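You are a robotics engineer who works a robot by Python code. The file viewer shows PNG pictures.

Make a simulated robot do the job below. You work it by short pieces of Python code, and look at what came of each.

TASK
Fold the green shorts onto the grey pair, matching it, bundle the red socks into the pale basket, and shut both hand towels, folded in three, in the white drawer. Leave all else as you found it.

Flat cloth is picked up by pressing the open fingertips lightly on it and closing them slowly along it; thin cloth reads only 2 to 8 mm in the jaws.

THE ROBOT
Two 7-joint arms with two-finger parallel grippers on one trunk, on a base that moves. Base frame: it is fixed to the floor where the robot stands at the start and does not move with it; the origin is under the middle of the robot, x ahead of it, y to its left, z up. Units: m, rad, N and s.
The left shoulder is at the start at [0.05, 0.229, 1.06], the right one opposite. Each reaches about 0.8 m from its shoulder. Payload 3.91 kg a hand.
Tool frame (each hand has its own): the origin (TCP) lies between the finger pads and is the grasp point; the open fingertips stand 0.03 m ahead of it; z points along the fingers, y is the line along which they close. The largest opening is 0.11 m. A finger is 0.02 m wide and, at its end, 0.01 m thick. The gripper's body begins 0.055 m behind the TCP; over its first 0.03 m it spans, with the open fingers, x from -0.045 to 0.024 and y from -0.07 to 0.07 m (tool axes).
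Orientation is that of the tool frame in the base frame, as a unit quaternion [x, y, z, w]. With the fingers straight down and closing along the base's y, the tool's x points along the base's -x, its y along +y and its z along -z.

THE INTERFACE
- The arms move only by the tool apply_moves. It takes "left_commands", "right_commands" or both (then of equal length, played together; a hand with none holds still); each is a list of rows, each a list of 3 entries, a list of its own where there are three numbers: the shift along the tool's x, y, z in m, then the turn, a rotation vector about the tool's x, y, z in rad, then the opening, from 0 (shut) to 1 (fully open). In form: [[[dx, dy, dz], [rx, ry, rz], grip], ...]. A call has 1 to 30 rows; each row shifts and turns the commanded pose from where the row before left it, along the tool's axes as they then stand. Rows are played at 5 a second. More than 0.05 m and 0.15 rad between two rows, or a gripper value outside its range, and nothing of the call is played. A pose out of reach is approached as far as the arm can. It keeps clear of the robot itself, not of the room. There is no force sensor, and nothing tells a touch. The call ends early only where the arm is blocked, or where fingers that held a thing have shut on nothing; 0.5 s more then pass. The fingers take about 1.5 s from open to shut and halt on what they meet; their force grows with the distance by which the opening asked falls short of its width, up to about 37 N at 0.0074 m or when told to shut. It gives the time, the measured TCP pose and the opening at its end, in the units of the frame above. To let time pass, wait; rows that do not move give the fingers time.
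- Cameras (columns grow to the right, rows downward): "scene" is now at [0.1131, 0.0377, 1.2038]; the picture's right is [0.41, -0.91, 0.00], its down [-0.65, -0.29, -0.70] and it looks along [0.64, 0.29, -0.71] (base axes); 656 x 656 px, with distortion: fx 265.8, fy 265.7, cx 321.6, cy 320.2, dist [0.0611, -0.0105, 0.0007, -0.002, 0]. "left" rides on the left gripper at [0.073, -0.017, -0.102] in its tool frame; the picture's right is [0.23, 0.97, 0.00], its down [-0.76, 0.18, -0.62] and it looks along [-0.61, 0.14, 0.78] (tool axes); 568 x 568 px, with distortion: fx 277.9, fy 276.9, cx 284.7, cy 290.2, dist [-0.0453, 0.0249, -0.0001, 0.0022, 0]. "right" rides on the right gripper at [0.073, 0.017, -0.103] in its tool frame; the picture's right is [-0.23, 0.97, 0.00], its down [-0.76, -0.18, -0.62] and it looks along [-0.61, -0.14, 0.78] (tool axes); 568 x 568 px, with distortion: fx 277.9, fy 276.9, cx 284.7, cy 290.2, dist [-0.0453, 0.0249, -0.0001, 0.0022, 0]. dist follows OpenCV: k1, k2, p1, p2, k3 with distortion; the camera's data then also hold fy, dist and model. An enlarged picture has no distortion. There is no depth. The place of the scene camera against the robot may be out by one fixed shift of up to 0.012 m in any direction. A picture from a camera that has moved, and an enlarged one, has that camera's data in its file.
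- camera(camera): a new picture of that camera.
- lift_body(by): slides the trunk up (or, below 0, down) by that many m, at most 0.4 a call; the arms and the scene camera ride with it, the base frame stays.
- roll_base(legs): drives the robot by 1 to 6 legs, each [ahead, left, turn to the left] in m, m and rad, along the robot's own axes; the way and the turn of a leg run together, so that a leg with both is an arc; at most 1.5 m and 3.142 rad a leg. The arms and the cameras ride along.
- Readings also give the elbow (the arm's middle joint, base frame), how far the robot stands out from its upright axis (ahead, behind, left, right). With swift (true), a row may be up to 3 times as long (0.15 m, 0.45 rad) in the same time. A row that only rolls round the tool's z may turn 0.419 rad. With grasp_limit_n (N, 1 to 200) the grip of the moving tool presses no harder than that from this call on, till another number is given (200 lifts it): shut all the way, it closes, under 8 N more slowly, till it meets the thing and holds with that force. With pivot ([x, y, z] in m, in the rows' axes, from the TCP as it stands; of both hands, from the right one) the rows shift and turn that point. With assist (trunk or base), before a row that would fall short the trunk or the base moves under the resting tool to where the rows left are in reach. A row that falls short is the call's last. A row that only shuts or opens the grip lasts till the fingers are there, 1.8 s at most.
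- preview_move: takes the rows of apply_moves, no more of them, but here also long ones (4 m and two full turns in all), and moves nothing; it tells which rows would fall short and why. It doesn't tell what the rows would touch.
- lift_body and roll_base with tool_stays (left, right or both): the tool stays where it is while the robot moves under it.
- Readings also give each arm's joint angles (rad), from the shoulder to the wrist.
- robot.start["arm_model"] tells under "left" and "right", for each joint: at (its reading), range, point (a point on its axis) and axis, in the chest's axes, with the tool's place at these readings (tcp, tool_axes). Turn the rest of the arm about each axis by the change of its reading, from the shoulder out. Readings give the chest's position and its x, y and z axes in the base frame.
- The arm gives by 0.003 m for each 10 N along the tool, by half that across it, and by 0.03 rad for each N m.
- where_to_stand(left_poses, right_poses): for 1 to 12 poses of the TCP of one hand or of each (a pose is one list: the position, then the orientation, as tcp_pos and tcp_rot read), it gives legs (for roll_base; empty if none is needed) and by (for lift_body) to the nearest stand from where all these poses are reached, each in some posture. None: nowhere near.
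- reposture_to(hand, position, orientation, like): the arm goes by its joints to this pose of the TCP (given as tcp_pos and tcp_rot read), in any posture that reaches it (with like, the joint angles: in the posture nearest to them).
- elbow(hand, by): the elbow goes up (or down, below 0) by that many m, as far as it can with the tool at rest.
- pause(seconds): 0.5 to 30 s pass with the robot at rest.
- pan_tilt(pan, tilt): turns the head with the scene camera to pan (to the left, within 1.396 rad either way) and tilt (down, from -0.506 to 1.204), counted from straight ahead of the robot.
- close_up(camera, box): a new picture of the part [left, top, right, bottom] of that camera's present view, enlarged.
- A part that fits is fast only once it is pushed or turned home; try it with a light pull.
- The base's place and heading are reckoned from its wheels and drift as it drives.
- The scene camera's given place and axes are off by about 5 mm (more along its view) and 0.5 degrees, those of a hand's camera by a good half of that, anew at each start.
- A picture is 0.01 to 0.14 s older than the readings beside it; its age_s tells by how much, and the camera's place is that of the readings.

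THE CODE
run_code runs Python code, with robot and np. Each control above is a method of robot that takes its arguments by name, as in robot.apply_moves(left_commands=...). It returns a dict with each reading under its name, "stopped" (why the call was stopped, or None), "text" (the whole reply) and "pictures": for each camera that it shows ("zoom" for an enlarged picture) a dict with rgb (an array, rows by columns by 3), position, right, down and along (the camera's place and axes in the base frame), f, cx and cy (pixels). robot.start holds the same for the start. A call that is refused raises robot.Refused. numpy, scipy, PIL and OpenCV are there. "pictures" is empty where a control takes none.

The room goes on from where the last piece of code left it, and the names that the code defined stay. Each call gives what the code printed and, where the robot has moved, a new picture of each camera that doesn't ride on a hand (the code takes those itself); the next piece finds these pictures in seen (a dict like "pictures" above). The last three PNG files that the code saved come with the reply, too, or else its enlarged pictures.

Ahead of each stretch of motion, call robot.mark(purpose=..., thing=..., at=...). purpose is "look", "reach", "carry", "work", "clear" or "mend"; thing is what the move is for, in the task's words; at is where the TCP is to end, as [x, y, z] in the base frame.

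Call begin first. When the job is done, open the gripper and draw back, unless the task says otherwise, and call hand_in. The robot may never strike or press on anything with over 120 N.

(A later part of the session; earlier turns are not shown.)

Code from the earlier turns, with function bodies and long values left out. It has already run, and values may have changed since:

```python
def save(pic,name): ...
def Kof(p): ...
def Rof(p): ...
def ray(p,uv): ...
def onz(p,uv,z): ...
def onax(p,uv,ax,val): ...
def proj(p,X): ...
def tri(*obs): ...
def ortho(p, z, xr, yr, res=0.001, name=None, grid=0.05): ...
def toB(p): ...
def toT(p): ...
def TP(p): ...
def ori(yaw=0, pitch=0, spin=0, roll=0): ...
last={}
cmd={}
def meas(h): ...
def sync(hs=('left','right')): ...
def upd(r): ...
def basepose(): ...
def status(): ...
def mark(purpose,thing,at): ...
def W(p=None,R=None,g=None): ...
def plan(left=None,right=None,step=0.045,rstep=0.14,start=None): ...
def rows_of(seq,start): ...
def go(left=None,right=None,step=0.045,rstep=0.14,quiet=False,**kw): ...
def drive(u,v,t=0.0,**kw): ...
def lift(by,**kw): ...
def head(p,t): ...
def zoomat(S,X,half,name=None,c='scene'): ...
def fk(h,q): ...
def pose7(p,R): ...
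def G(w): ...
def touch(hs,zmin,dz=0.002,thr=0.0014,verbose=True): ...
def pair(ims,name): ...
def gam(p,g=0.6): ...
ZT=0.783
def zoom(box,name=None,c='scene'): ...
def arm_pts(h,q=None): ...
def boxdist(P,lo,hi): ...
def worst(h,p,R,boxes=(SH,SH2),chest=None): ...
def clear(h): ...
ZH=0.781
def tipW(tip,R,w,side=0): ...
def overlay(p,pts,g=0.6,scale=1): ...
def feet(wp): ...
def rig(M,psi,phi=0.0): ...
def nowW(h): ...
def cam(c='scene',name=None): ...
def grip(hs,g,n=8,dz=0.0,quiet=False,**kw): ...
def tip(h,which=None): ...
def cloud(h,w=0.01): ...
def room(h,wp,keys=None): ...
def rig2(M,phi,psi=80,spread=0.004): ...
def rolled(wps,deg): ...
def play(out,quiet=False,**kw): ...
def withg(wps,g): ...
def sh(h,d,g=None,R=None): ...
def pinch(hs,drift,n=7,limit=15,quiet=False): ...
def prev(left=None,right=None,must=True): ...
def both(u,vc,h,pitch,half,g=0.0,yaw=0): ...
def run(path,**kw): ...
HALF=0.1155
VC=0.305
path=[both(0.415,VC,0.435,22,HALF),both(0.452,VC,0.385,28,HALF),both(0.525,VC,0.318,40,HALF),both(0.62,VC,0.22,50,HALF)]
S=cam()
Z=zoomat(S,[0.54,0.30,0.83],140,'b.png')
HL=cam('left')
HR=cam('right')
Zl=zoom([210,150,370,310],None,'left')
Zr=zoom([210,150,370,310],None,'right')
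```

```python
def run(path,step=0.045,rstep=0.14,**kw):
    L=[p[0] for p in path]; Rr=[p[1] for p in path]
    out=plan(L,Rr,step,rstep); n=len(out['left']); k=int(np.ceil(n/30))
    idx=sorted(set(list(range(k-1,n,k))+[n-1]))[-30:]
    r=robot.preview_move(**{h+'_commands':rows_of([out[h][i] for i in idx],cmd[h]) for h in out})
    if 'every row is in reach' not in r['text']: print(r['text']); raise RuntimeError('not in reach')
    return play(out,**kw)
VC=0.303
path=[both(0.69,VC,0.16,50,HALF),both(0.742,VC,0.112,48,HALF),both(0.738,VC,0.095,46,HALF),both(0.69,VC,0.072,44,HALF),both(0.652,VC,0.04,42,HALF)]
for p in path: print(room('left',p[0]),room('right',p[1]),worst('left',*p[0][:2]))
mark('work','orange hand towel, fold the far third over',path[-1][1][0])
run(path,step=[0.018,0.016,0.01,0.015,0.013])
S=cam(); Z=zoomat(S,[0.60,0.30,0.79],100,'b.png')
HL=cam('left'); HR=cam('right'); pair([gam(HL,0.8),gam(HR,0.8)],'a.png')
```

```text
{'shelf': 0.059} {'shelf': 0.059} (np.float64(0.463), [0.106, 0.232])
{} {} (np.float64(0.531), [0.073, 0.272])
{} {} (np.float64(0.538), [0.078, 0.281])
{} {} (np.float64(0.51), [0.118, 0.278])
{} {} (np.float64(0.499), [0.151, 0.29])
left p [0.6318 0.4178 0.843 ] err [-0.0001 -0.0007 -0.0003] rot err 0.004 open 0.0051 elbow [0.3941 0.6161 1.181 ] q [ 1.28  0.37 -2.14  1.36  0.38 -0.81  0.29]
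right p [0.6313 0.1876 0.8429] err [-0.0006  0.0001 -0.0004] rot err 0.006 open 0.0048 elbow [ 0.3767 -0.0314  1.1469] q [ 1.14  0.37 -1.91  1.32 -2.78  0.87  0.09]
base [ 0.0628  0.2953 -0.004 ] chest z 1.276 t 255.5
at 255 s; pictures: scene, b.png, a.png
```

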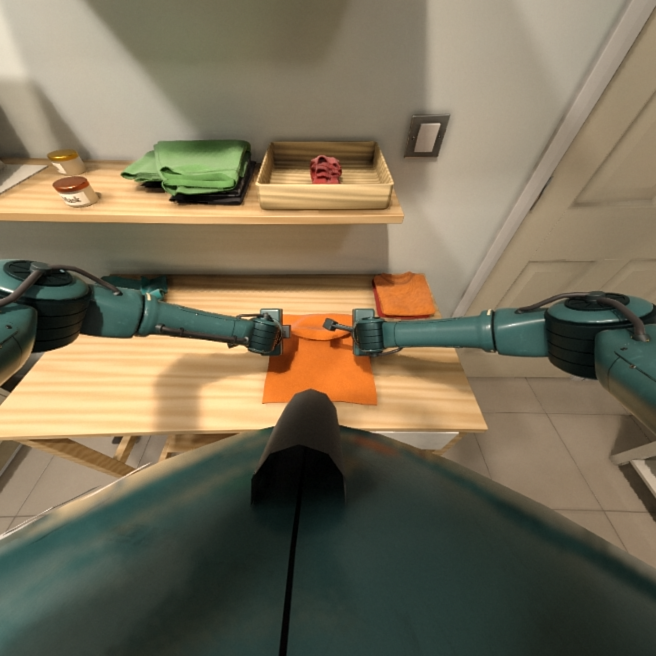

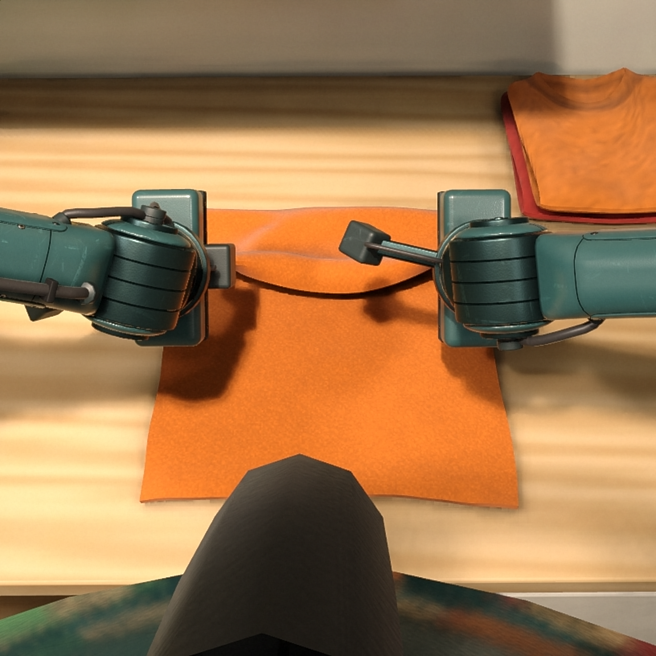

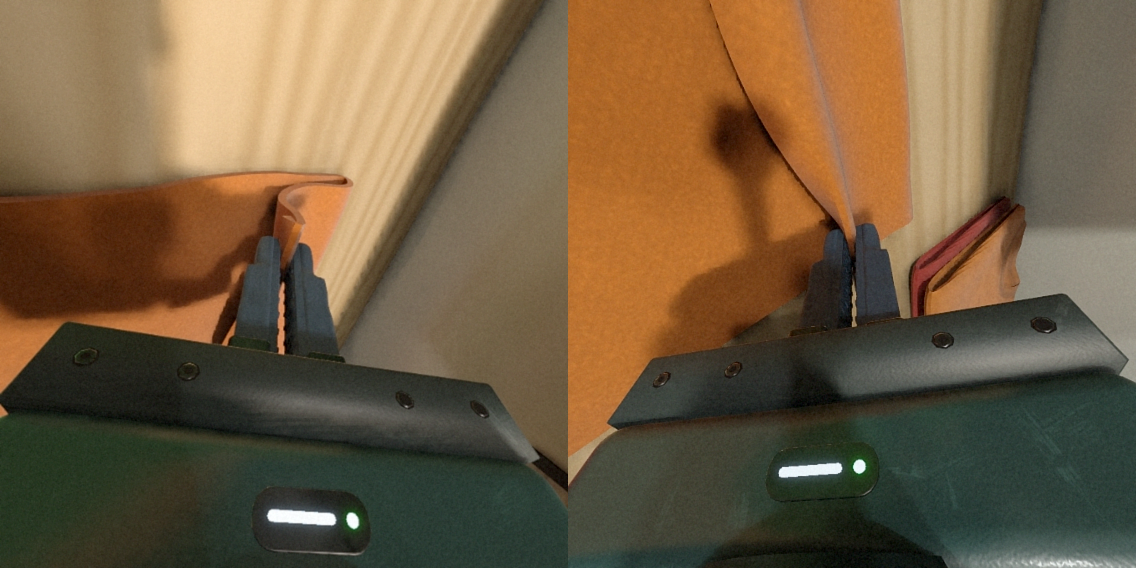

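```python
print('fold',onz(Z,(230,209),ZT+0.012),onz(Z,(420,210),ZT+0.012),onz(HL,(352,182),ZT+0.008),onz(HR,(344,220),ZT+0.008),onz(HR,(336,20),ZT+0.008))
print('flap mid edge',tri((Z,(335,294)),(HR,(143,5))), onz(Z,(335,294),ZT+0.02))
print('near',onz(Z,(140,500),ZT+0.003),onz(Z,(519,507),ZT+0.003))
Zl=zoom([230,140,390,300],None,'left'); pair([gam(Zl,0.8)],'a.png')
```

```text
fold [0.7365 0.3907 0.795 ] [0.7339 0.2126 0.795 ] [0.7385 0.4459 0.791 ] [0.7304 0.1575 0.791 ] [0.7427 0.2767 0.791 ]
flap mid edge (array([0.6364, 0.2919, 0.7933]), [0.0014, 0.0014]) [0.6302 0.293  0.803 ]
near [0.4551 0.4375 0.786 ] [0.4476 0.1599 0.786 ]
at 255 s; pictures: a.png
```

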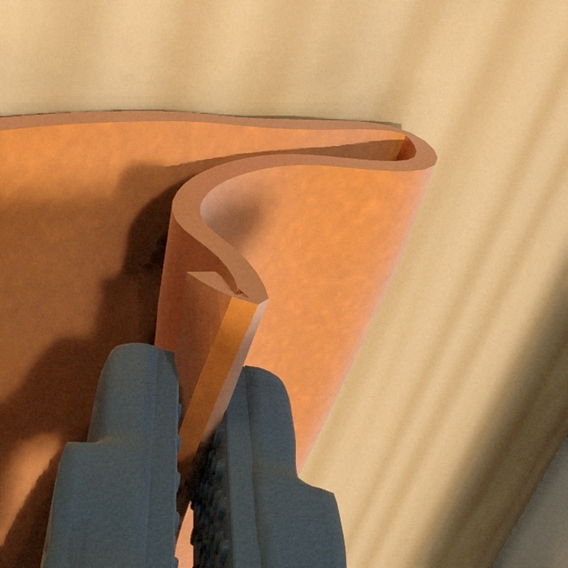

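```python
run([both(0.632,VC,0.03,40,HALF)],step=0.008,quiet=True)
mark('clear','orange hand towel, let go',[0.50,0.19,0.88])
path=[both(0.627,VC,0.036,38,HALF,0.028),both(0.615,VC,0.044,34,HALF,0.045),both(0.57,VC,0.05,25,HALF,0.05),both(0.465,VC-0.002,0.05,4,HALF,0.05)]
run(path,step=[0.003,0.005,0.015,0.03])
S=cam(); Z=zoomat(S,[0.60,0.30,0.79],100,'b.png')
ortho(Z,ZT+0.006,(0.40,0.80),(0.10,0.50),res=0.0006,name='c.png',grid=0.05)
HL=cam('left'); HR=cam('right'); pair([gam(HL,0.8),gam(HR,0.8)],'a.png')
```

```text
left p [0.4632 0.4161 0.861 ] err [ 0.0003 -0.0004  0.0001] rot err 0.002 open 0.0486 elbow [0.3946 0.6482 1.2329] q [ 1.46  0.48 -2.2   1.77  1.22 -0.93 -0.1 ]
right p [0.4624 0.1848 0.8607] err [-0.0005 -0.0007 -0.0002] rot err 0.005 open 0.0483 elbow [ 0.3703 -0.0763  1.1792] q [ 1.24  0.52 -1.9   1.74 -2.05  1.14 -0.19]
base [ 0.0628  0.2953 -0.004 ] chest z 1.2747 t 259.8
at 260 s; pictures: scene, b.png, c.png, a.png
```

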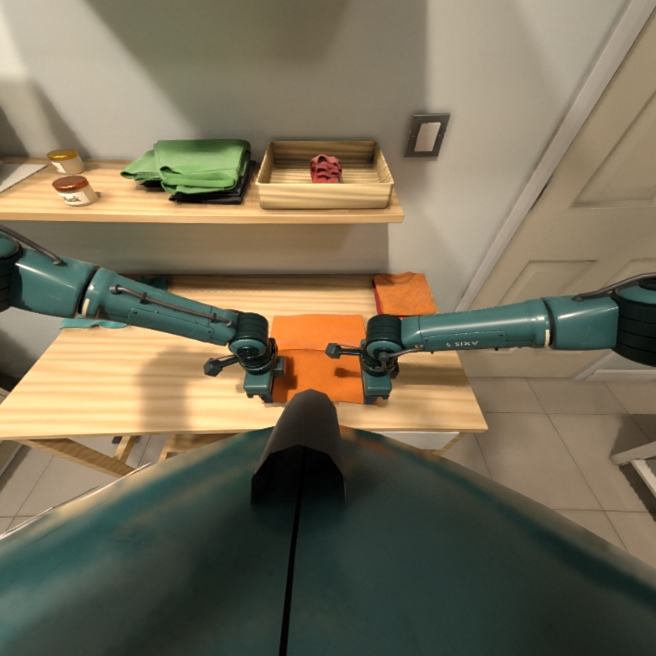

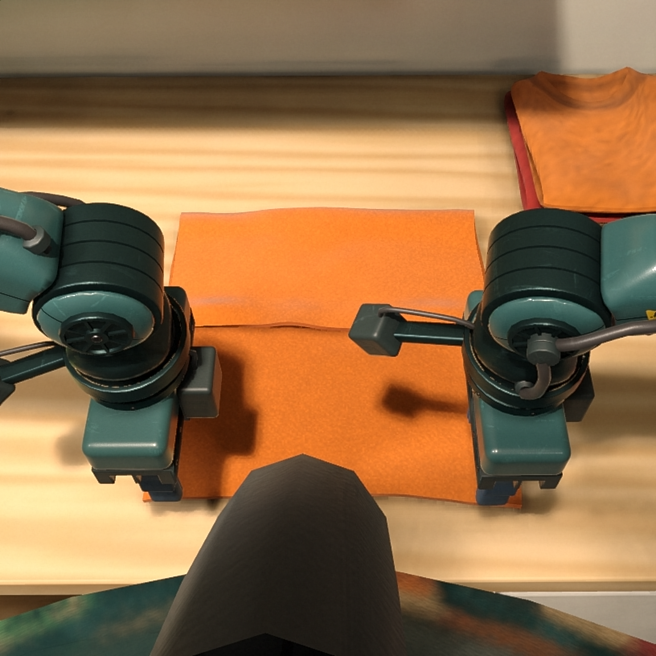

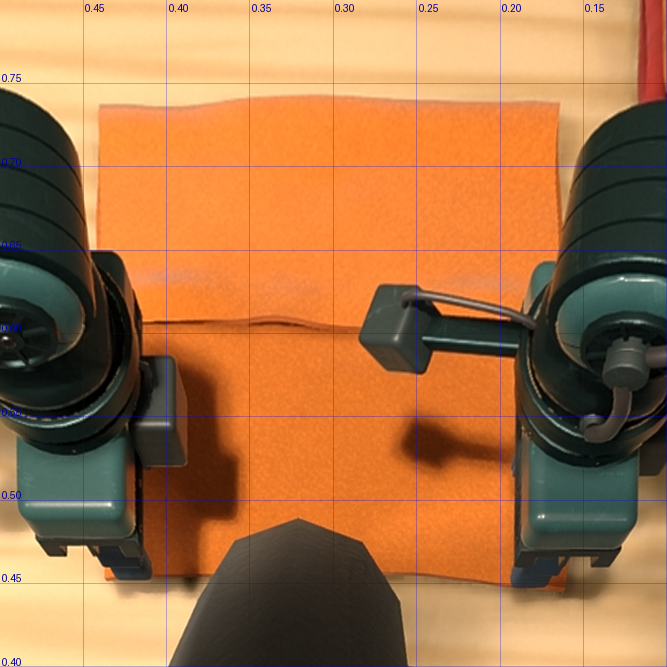

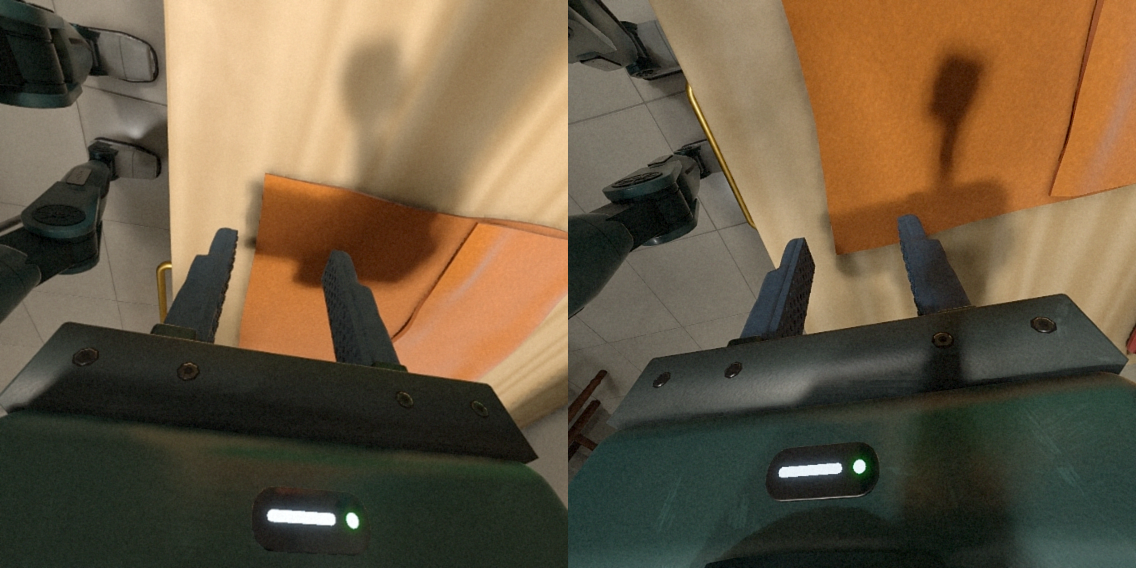

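```python
cl=onz(HL,(265,173),ZH+0.004); cr=onz(HR,(269,253),ZH+0.004); print(cl,cr)
RL=ori(0,4,90); RR=ori(0,4,90)
PL=np.array([cl[0]+0.014,cl[1]-0.024,ZH+0.002]); PR=np.array([cr[0]+0.015,cr[1]+0.024,ZH+0.002])
pair([overlay(HL,feet(tipW(PL,RL,0.048)),0.8),overlay(HR,feet(tipW(PR,RR,0.048)),0.8)],'a.png')
print(PL,PR)
```

```text
[0.4496 0.4448 0.785 ] [0.4478 0.1555 0.785 ]
[0.4636 0.4208 0.783 ] [0.4628 0.1795 0.783 ]
at 260 s; pictures: a.png
```

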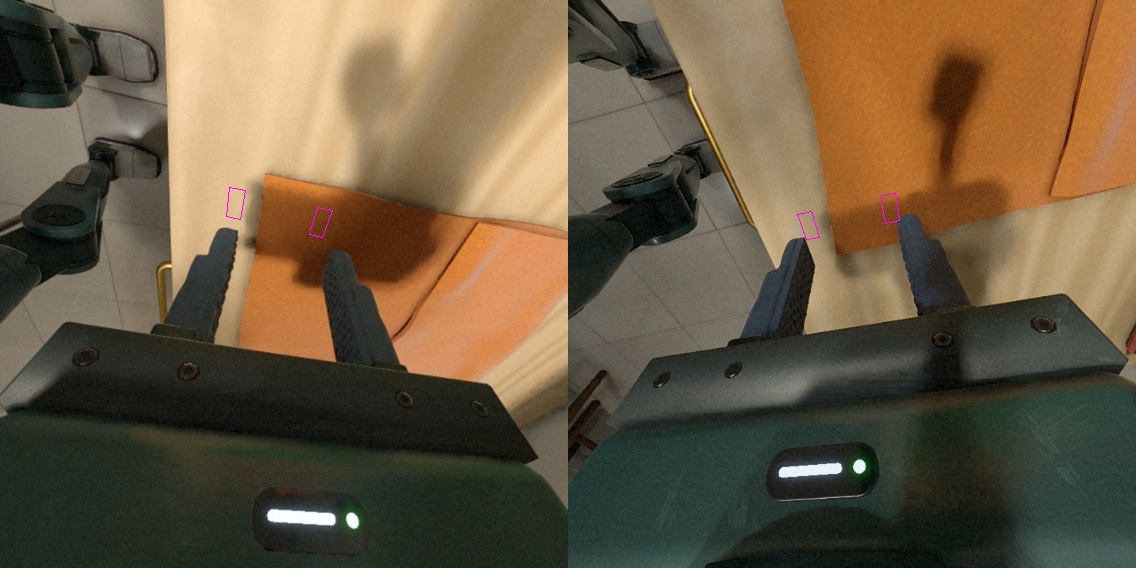

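```python
mark('reach','orange hand towel, near corners',PR+[0,0,0.03])
d=np.array([0,0,0.0])
go([tipW(PL+[0,0,0.016],RL,0.048),tipW(PL+d,RL,0.048)],[tipW(PR+[0,0,0.016],RR,0.048),tipW(PR+[0,0,-0.002],RR,0.048)],step=0.011)
mark('work','orange hand towel, fold the near third over',[0.55,0.18,0.84])
pinch(['left','right'],{'left':[0.009,0,0],'right':[0.009,0,0]},n=7,limit=15)
TL=tip('left'); TR=tip('right'); HALF=(TL[1]-TR[1])/2; VC=(TL[1]+TR[1])/2; print(TL,TR)
run([both(0.462,VC,0.016,5,HALF),both(0.36,VC,0.03,8,HALF)],step=[0.008,0.016])
S=cam(); Z=zoomat(S,[0.52,0.30,0.79],100,'b.png')
ortho(Z,ZT+0.006,(0.36,0.70),(0.10,0.50),res=0.0006,name='c.png',grid=0.05)
HL=cam('left'); HR=cam('right'); pair([gam(HL,0.8),gam(HR,0.8)],'a.png')
```

```text
left p [0.4613 0.4204 0.8131] err [-0.0003 -0.0003  0.0002] rot err 0.004 open 0.0486 elbow [0.3873 0.6438 1.1931] q [ 1.32  0.46 -2.17  1.65  1.13 -0.9  -0.13]
right p [0.4594 0.179  0.8126] err [-0.0012 -0.0005  0.0017] rot err 0.004 open 0.0483 elbow [ 0.3638 -0.0667  1.1539] q [ 1.15  0.49 -1.93  1.63 -2.11  1.05 -0.22]
base [ 0.0627  0.2953 -0.004 ] chest z 1.276 t 261.2
left p [0.4713 0.42   0.8141] err [ 0.0007 -0.0008  0.0012] rot err 0.007 open 0.0048 elbow [0.3882 0.6429 1.1929] q [ 1.32  0.46 -2.16  1.62  1.15 -0.89 -0.16]
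right p [0.4707 0.1793 0.8141] err [ 0.001  -0.0003  0.0032] rot err 0.007 open 0.0045 elbow [ 0.366  -0.0638  1.1551] q [ 1.16  0.48 -1.92  1.59 -2.08  1.04 -0.25]
base [ 0.0628  0.2953 -0.004 ] chest z 1.2758 t 263.9
[0.4735 0.42   0.7842] [0.473  0.1794 0.7842]
left p [0.3562 0.4195 0.8404] err [ 0.0003 -0.0004 -0.0003] rot err 0.003 open 0.0048 elbow [0.3725 0.6709 1.1879] q [ 1.29  0.56 -2.22  2.08  0.74 -1.09  0.3 ]
right p [0.3547 0.1792 0.8403] err [-0.0011 -0.0002 -0.0004] rot err 0.008 open 0.0033 elbow [ 0.3435 -0.097   1.1492] q [ 1.11  0.6  -2.    2.06 -2.42  1.21  0.15]
base [ 0.0627  0.2953 -0.004 ] chest z 1.2756 t 266.5
at 267 s; pictures: scene, b.png, c.png, a.png
```

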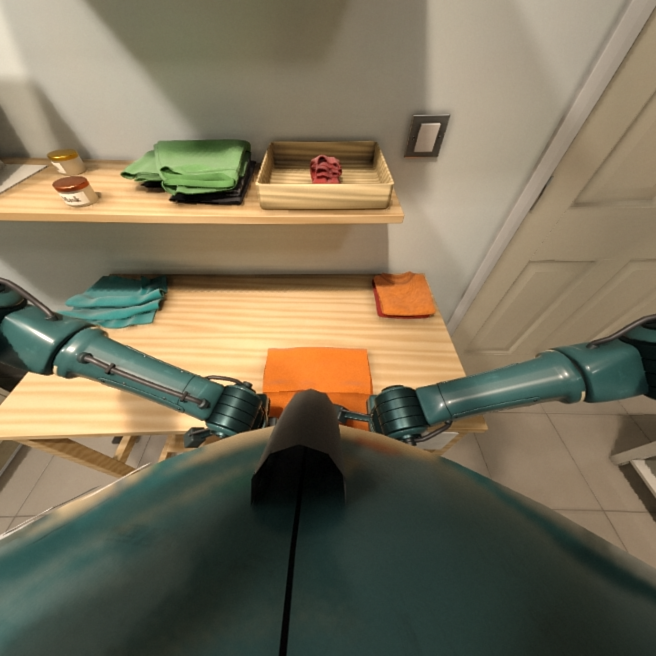

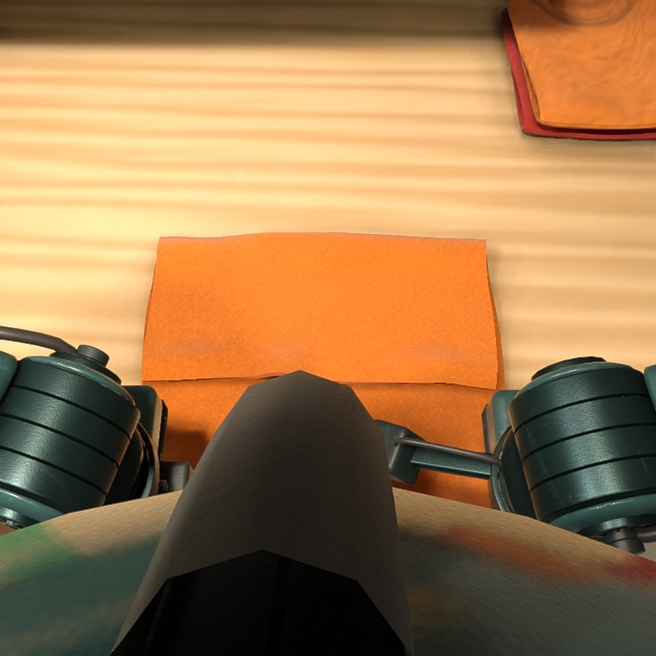

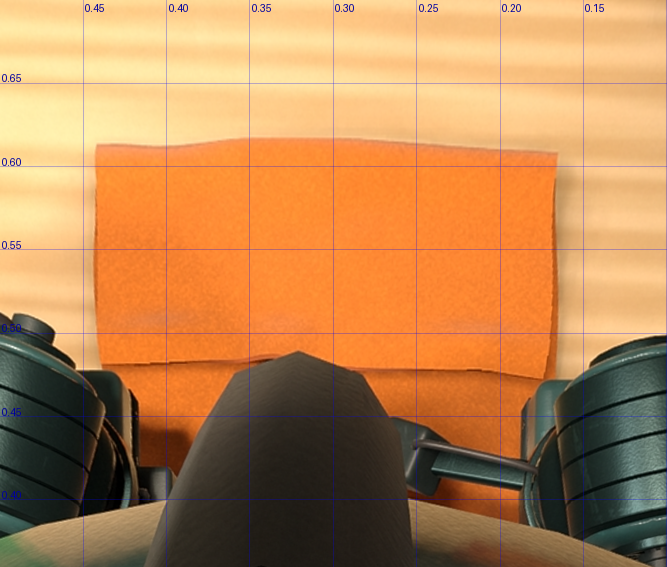

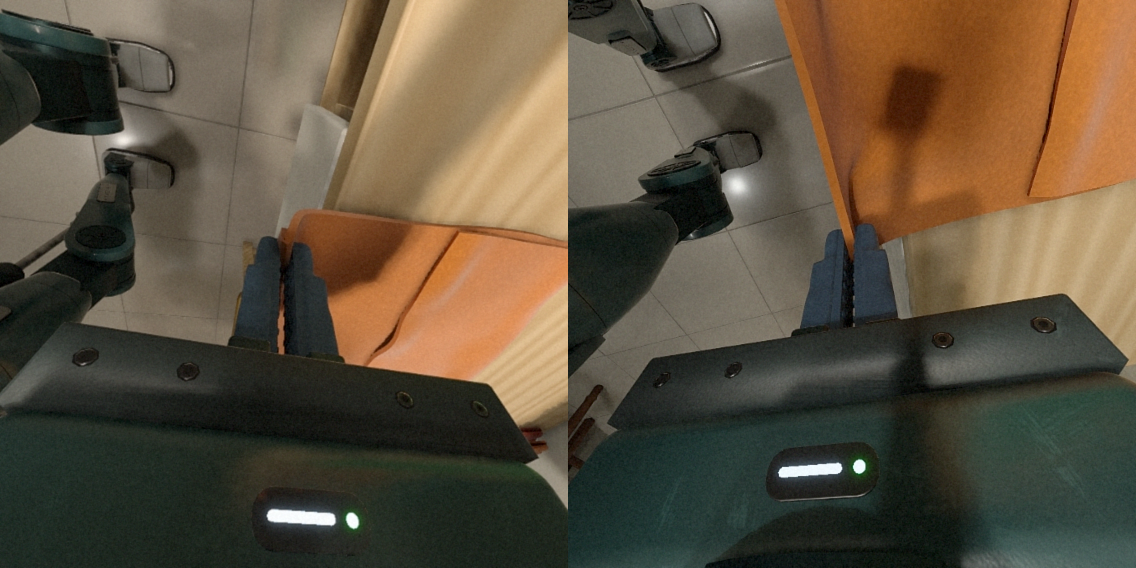

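```python
path=[both(0.41,VC,0.075,6,HALF),both(0.467,VC,0.105,0,HALF),both(0.53,VC,0.072,-12,HALF),both(0.574,VC,0.028,-22,HALF)]
for p in path: print(worst('left',*p[0][:2]),worst('right',*p[1][:2]))
run(path,step=0.016)
S=cam(); Z=zoomat(S,[0.52,0.30,0.79],100,'b.png')
ortho(Z,ZT+0.01,(0.40,0.70),(0.10,0.50),res=0.0006,name='c.png',grid=0.05)
HL=cam('left'); HR=cam('right'); pair([gam(HL,0.8),gam(HR,0.8)],'a.png')
```

```text
(np.float64(0.354), [0.235, 0.232]) (np.float64(0.36), [0.236, 0.237])
(np.float64(0.405), [0.156, 0.221]) (np.float64(0.411), [0.156, 0.226])
(np.float64(0.517), [0.06, 0.252]) (np.float64(0.522), [0.06, 0.257])
(np.float64(0.612), None) (np.float64(0.617), None)
right hand would fall short: row 20 (row 20: the arm is stretched; short by 0.004 m and 0.017 rad; the last pose is in reach with the trunk moved by -0.05 m; with assist the robot looks for a place from which the rows are in reach)
Traceback (most recent call last):
  File "code88", line 3, in <module>
    run(path,step=0.016)
    ~~~^^^^^^^^^^^^^^^^^
  File "code83", line 6, in run
    if 'every row is in reach' not in r['text']: print(r['text']); raise RuntimeError('not in reach')
                                                                   ^^^^^^^^^^^^^^^^^^^^^^^^^^^^^^^^^^
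RuntimeError: not in reach
at 267 s; pictures: scene
```

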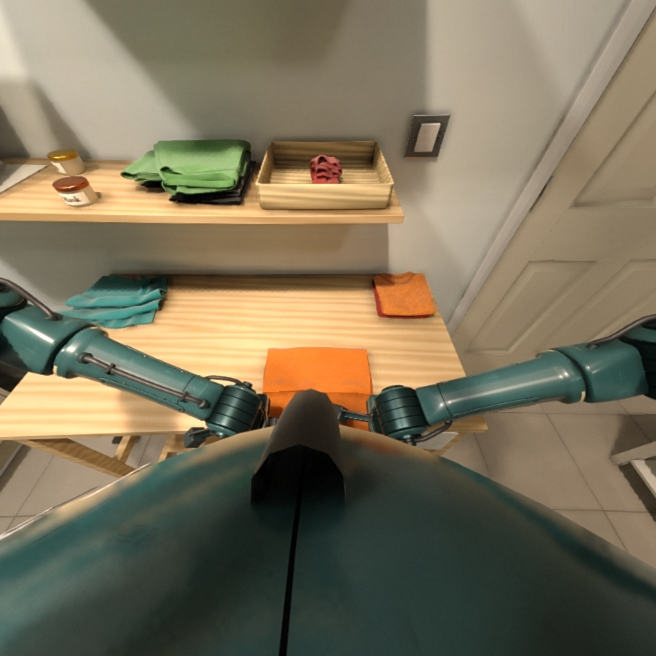

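```python
path=[both(0.41,VC,0.075,6,HALF),both(0.467,VC,0.105,0,HALF),both(0.53,VC,0.072,-7,HALF),both(0.574,VC,0.03,-12,HALF)]
run(path,step=0.016)
S=cam(); Z=zoomat(S,[0.52,0.30,0.79],100,'b.png')
ortho(Z,ZT+0.01,(0.40,0.70),(0.10,0.50),res=0.0006,name='c.png',grid=0.05)
HL=cam('left'); HR=cam('right'); pair([gam(HL,0.8),gam(HR,0.8)],'a.png')
```

```text
left p [0.5809 0.419  0.8402] err [ 0.0007 -0.0009 -0.0001] rot err 0.004 open 0.0048 elbow [0.4045 0.5662 1.175 ] q [ 1.26  0.21 -1.94  0.83  1.76 -1.21 -0.96]
right p [0.5797 0.179  0.8397] err [-0.0005 -0.0004 -0.0006] rot err 0.002 open 0.0033 elbow [0.3944 0.0284 1.155 ] q [ 1.18  0.17 -1.75  0.78 -1.55  1.3  -0.96]
base [ 0.0627  0.2953 -0.004 ] chest z 1.2759 t 271.0
at 271 s; pictures: scene, b.png, c.png, a.png
```

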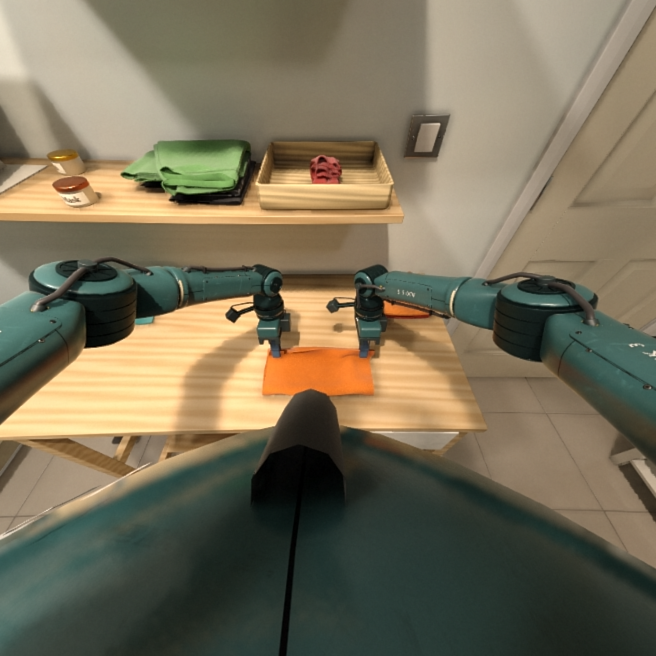

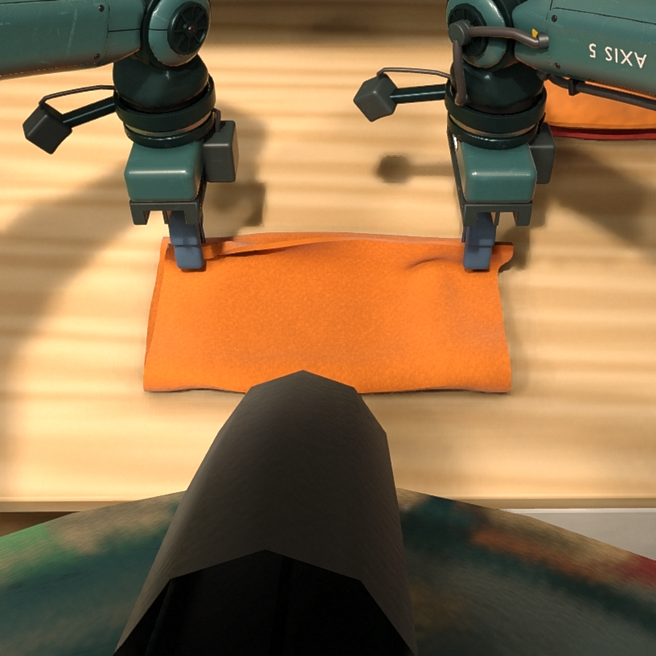

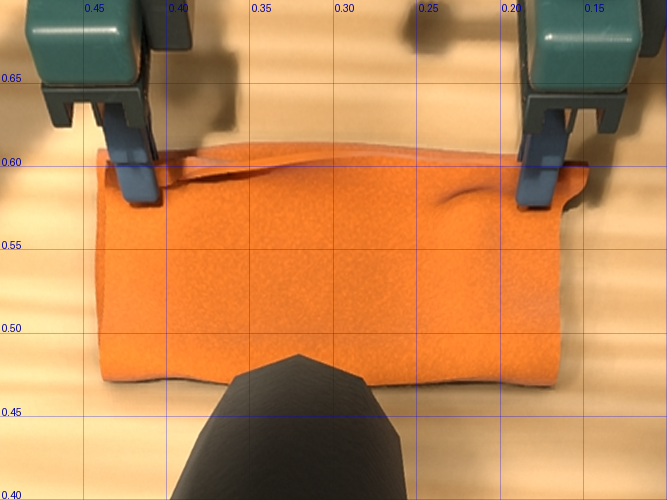

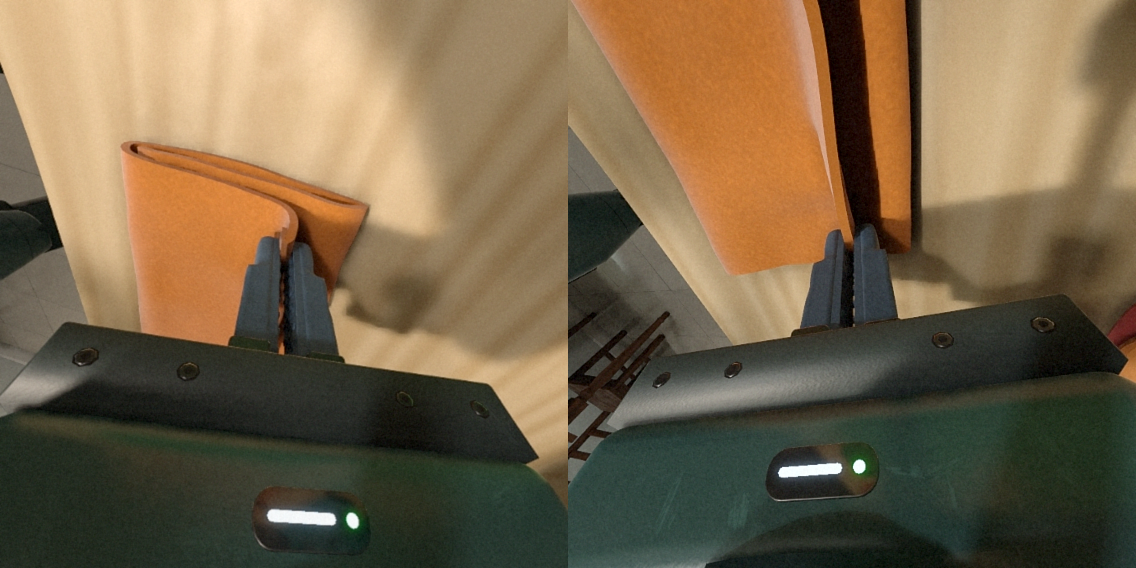

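```python
mark('clear','orange hand towel, let go',[0.50,0.16,0.95])
path=[both(0.575,VC,0.034,-11,HALF,0.04),both(0.578,VC,0.046,-8,HALF,0.08),both(0.565,VC,0.085,0,HALF+0.01,0.075),both(0.50,VC,0.14,10,HALF+0.03,0.055)]
run(path,step=[0.0014,0.004,0.02,0.035])
S=cam(); Z=zoomat(S,[0.54,0.30,0.79],100,'b.png')
HL=cam('left'); HR=cam('right'); pair([gam(HL,0.8),gam(HR,0.8)],'a.png')
```

```text
left p [0.4955 0.4492 0.9506] err [ 0.0007 -0.0008  0.0001] rot err 0.004 open 0.0570 elbow [0.3705 0.6974 1.2821] q [ 1.64  0.66 -2.12  1.92  1.24 -1.03 -0.18]
right p [0.4954 0.1489 0.9505] err [ 0.0006 -0.0004 -0.    ] rot err 0.002 open 0.0561 elbow [ 0.3591 -0.1162  1.2351] q [ 1.43  0.68 -1.86  1.9  -1.98  1.21 -0.24]
base [ 0.0628  0.2953 -0.004 ] chest z 1.276 t 274.3
at 274 s; pictures: scene, b.png, a.png
```

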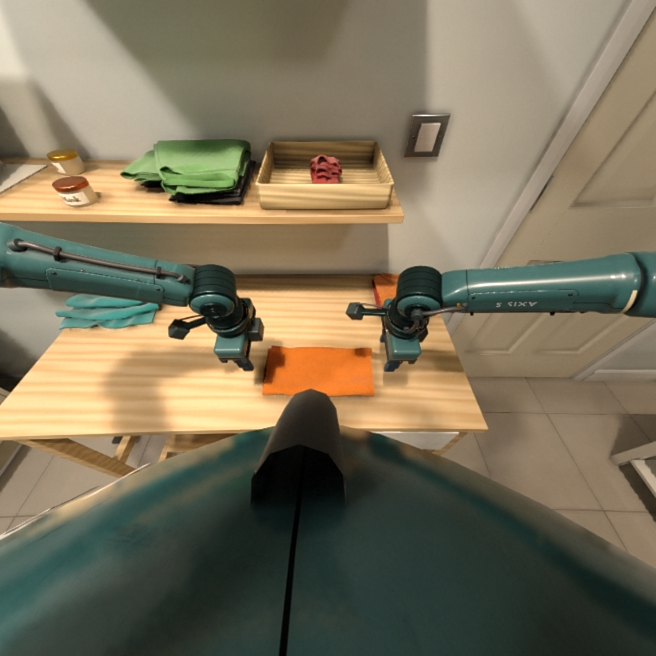

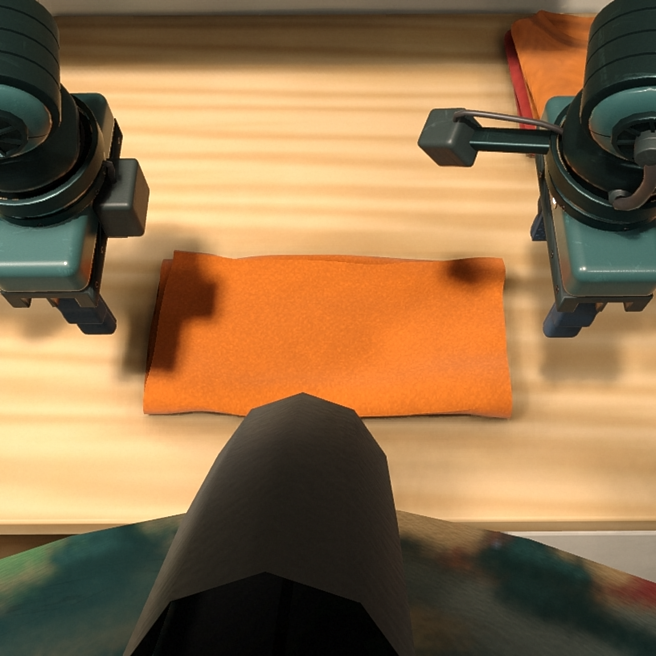

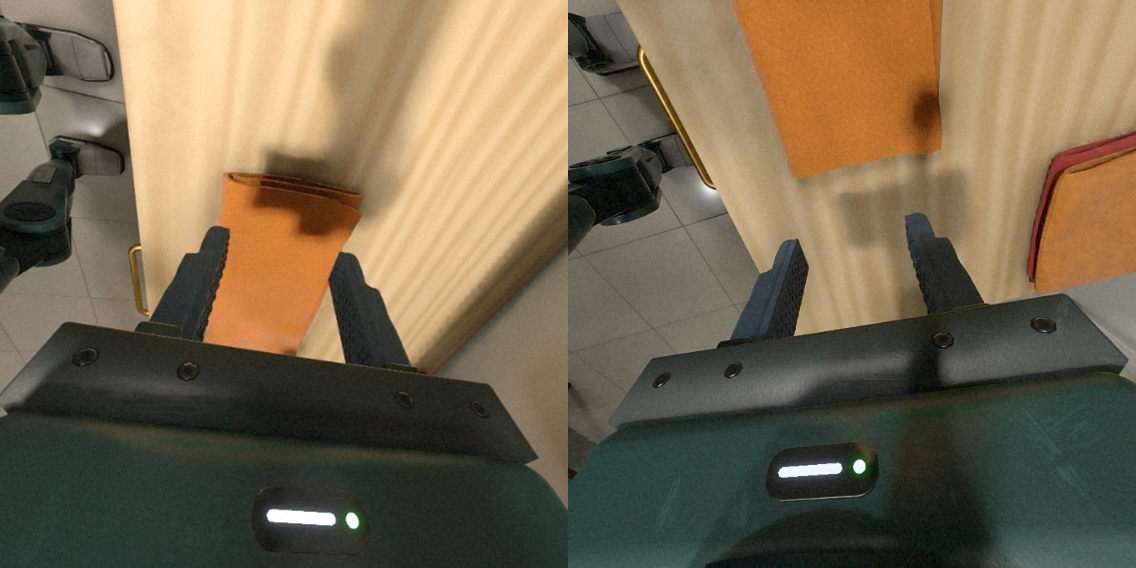

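```python
print(robot.where_to_stand(left_poses=[pose7([0.705,1.035,0.813],ori(0,4,90))],right_poses=[pose7([0.725,0.825,0.813],ori(0,4,90))])['text'])
mark('reach','teal hand towel',[0.55,0.77,0.90])
drive(0.12,0.91,0.0)
status(); print(last['stands out'])
S=cam(); Z=zoomat(S,[0.76,0.93,0.79],70,'b.png')
ortho(Z,ZT+0.004,(0.62,0.96),(0.75,1.12),res=0.0005,name='a.png',grid=0.02)
```

```text
legs: [[0.15, 0.375, 0.0], [0.0, 0.0, 0.262]]
by: -0.3
left p [0.5549 1.0477 0.9506] err [0. 0. 0.] rot err 0.000 open 0.0540 elbow [0.4302 1.2964 1.2818] q [ 1.64  0.66 -2.12  1.92  1.24 -1.03 -0.19]
right p [0.5535 0.7478 0.9504] err [0. 0. 0.] rot err 0.000 open 0.0561 elbow [0.4169 0.4831 1.235 ] q [ 1.43  0.68 -1.86  1.9  -1.98  1.21 -0.24]
base [ 0.1203  0.8974 -0.012 ] chest z 1.2758 t 280.2
[0.48, 0.3, 0.47, 0.47]
at 280 s; pictures: scene, b.png, a.png
```

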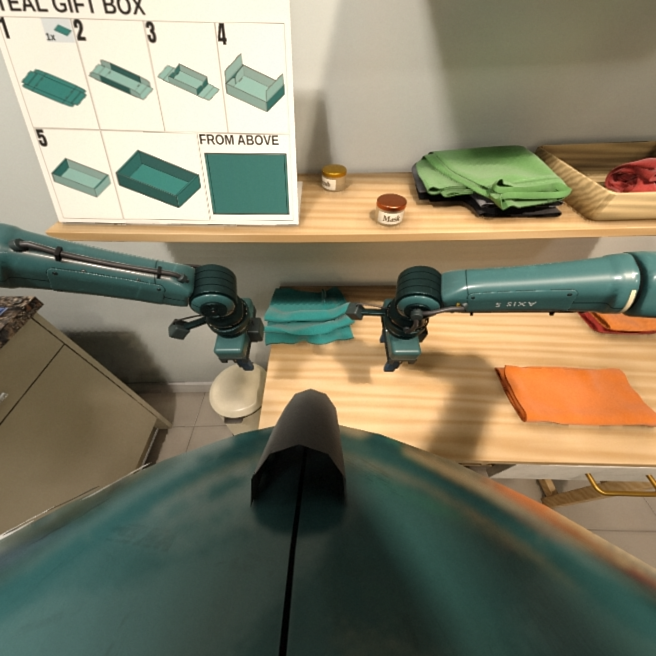

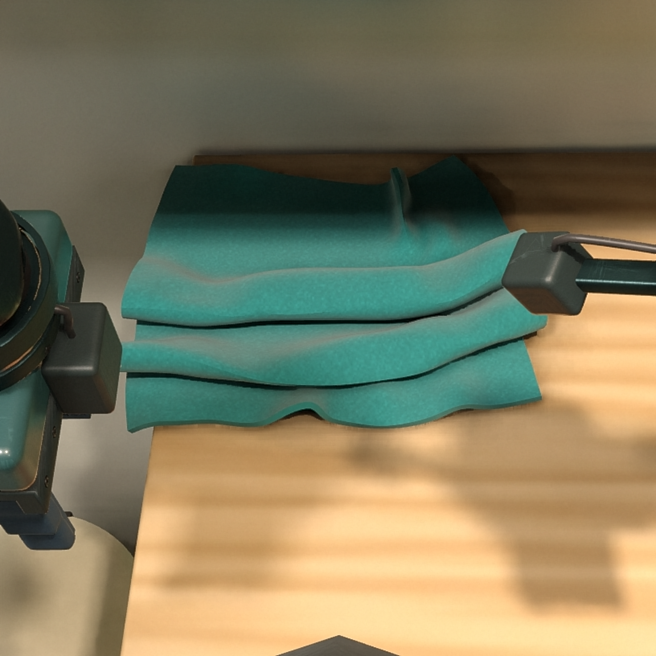

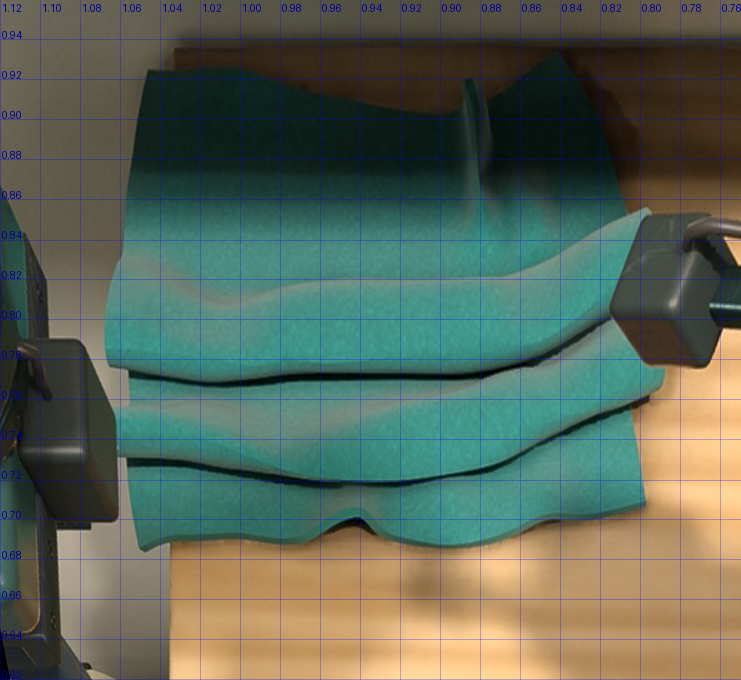

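```python
lift(-0.095)
RL=ori(0,5,90); RR=ori(6,5,90)
PL=np.array([0.698,1.022+0.006,ZH+0.002]); PR=np.array([0.712,0.820-0.003,ZH+0.002])
L=[tipW(PL+[-0.004,0,0.03],RL,0.038)]; Rr=[tipW(PR+[-0.004,0,0.03],RR,0.038)]
print(worst('left',*L[0][:2]),worst('right',*Rr[0][:2]))
prev(L+[tipW(PL,RL,0.038)],Rr+[tipW(PR,RR,0.038)])
mark('reach','teal hand towel, near corners',PR+[0,0,0.03])
go(L,Rr,step=0.03); print(clear('left'),clear('right'))
HL=cam('left'); HR=cam('right')
pair([overlay(HL,feet(tipW(PL,RL,0.038)),0.6,2)[200:800,300:900],overlay(HR,feet(tipW(PR,RR,0.038)),0.6,2)[200:800,300:900]],'a.png')
```

```text
(np.float64(0.532), [0.01, 0.349]) (np.float64(0.562), [0.008, 0.306])
every row is in reach
left p [0.6914 1.0275 0.8417] err [-0.     -0.0005 -0.0012] rot err 0.004 open 0.0378 elbow [0.4689 1.2122 1.1509] q [ 1.5   0.36 -1.97  1.16  1.61 -1.09 -0.74]
right p [0.7051 0.8171 0.8422] err [-0.0003  0.0004 -0.0007] rot err 0.004 open 0.0393 elbow [0.4701 0.6263 1.1149] q [ 1.37  0.18 -1.74  0.95 -1.68  1.22 -0.88]
base [ 0.1203  0.8976 -0.012 ] chest z 1.1807 t 283.7
[0.029, 0.484] [0.03, 0.403]
at 284 s; pictures: scene, a.png
```

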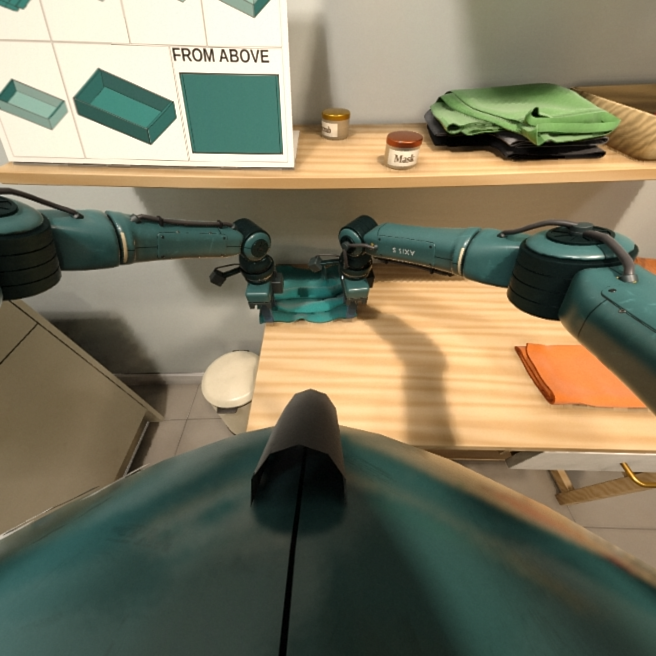

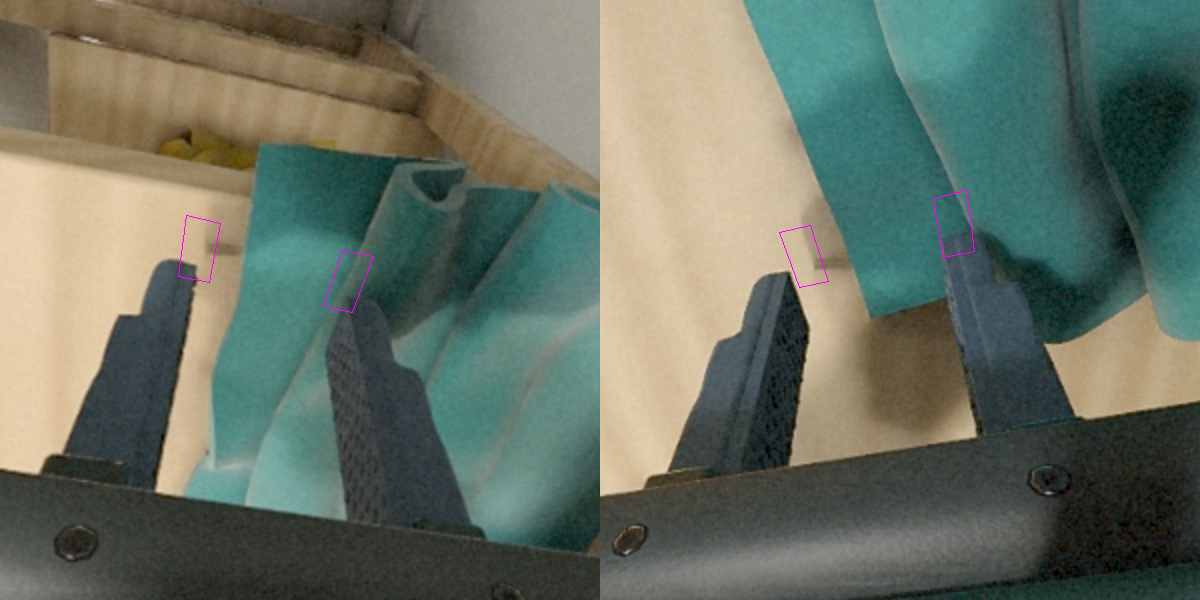

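```python
PL=PL+[0,0.004,0]; PR=PR+[0,-0.002,0]
go([tipW(PL+[-0.011,0,0.022],RL,0.038),tipW(PL+[-0.010,0,0.007],RL,0.038),tipW(PL+[0,0,0.006],RL,0.038),tipW(PL+[0,0,0.001],RL,0.038)],
   [tipW(PR+[-0.009,0,0.022],RR,0.038),tipW(PR+[-0.008,0,0.007],RR,0.038),tipW(PR+[0,0,0.006],RR,0.038),tipW(PR+[0,0,0.0],RR,0.038)],step=[0.012,0.008,0.005,0.005])
touch([h for h in ('left','right') if meas(h)[0][2]-cmd[h][0][2]<0.0005],0.805,dz=0.002,thr=0.0005)
HL=cam('left'); HR=cam('right'); pair([gam(HL),gam(HR)],'a.png')
```

```text
left p [0.6954 1.0318 0.8165] err [ 0.     -0.0002  0.0026] rot err 0.006 open 0.0378 elbow [0.4682 1.2052 1.1329] q [ 1.44  0.34 -1.96  1.09  1.59 -1.06 -0.78]
right p [0.7088 0.8144 0.8145] err [-0.0006 -0.0003  0.0016] rot err 0.004 open 0.0390 elbow [0.4671 0.6385 1.0989] q [ 1.31  0.14 -1.74  0.85 -1.68  1.18 -0.93]
base [ 0.1203  0.8976 -0.012 ] chest z 1.1808 t 285.6
at 286 s; pictures: scene, a.png
```

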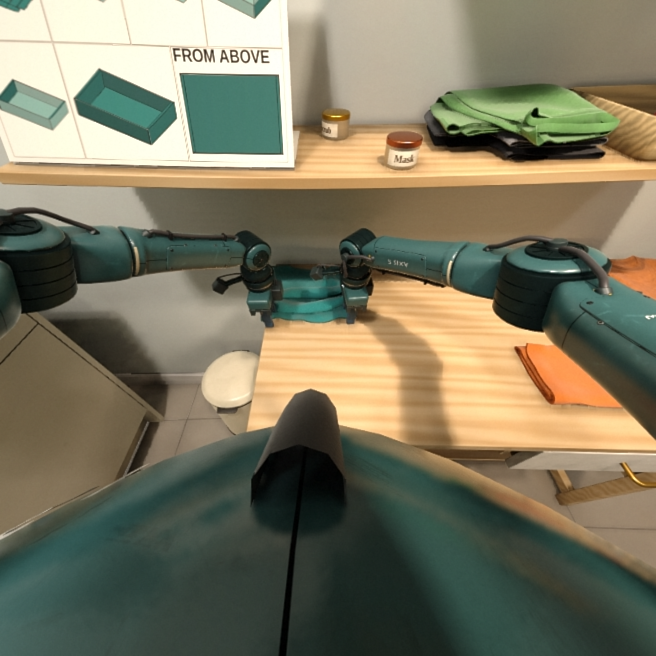

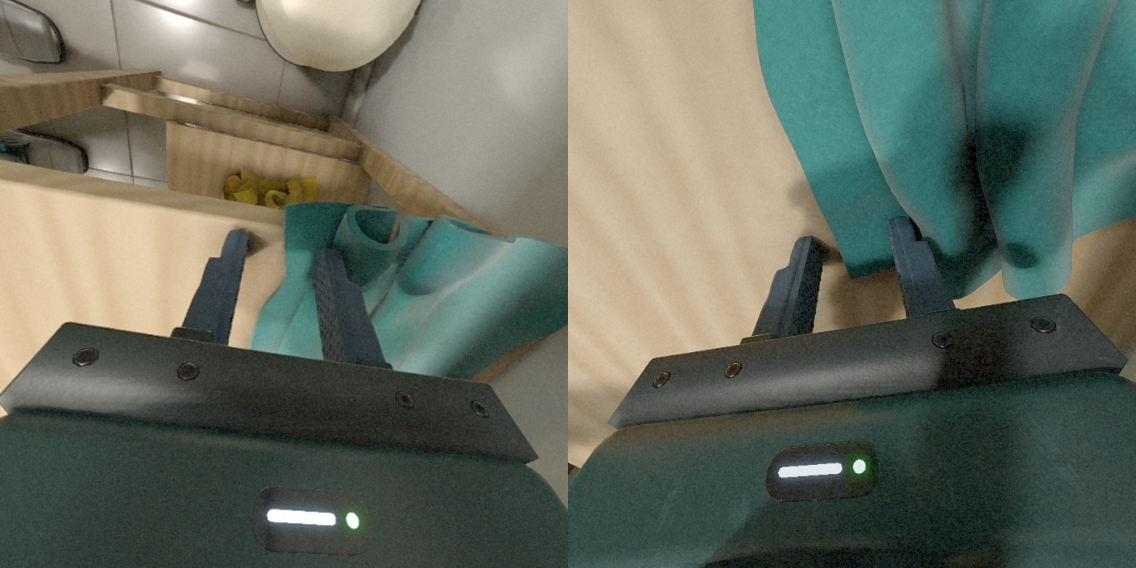

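```python
mark('work','teal hand towel, pinch the corners',cmd['right'][0])
pinch(['left','right'],{'left':[0.008,0,0],'right':[0.008,0,0]},n=6,limit=18)
TL=tip('left'); TR=tip('right'); print(TL,TR)
HL=cam('left'); HR=cam('right')
Zl=zoom([220,160,360,300],None,'left'); Zr=zoom([220,160,360,300],None,'right'); pair([gam(Zl),gam(Zr)],'b.png')
mark('carry','teal hand towel, draw it out and lift it',[0.52,0.78,1.27])
go([sh('left',[-0.012,0,0.015]),sh('left',[-0.05,-0.003,0.03])],[sh('right',[-0.014,-0.002,0.015]),sh('right',[-0.06,-0.008,0.03])],step=0.012)
Zl=zoom([220,160,360,300],None,'left'); Zr=zoom([220,160,360,300],None,'right'); pair([gam(Zl),gam(Zr)],'a.png')
```

```text
left p [0.7039 1.0316 0.8157] err [ 0.0005 -0.0004  0.0018] rot err 0.005 open 0.0069 elbow [0.4706 1.1969 1.1331] q [ 1.44  0.31 -1.98  1.03  1.64 -1.05 -0.82]
right p [0.718  0.8151 0.8154] err [0.0006 0.0004 0.0025] rot err 0.005 open 0.0045 elbow [0.4679 0.6485 1.0979] q [ 1.31  0.1  -1.73  0.77 -1.67  1.18 -0.98]
base [ 0.1204  0.8975 -0.012 ] chest z 1.1807 t 287.5
[0.7066 1.0315 0.7858] [0.7207 0.8155 0.7855]
left p [0.6534 1.0298 0.8433] err [ 0.      0.0008 -0.0006] rot err 0.007 open 0.0000 elbow [0.461  1.2379 1.1619] q [ 1.53  0.45 -2.    1.39  1.54 -1.07 -0.59]
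right p [0.657  0.8072 0.8414] err [-0.0004  0.0004 -0.0015] rot err 0.005 open 0.0045 elbow [0.4615 0.5819 1.1209] q [ 1.38  0.32 -1.77  1.26 -1.74  1.22 -0.69]
base [ 0.1204  0.8975 -0.012 ] chest z 1.1808 t 289.9
at 290 s; pictures: scene, b.png, a.png
```

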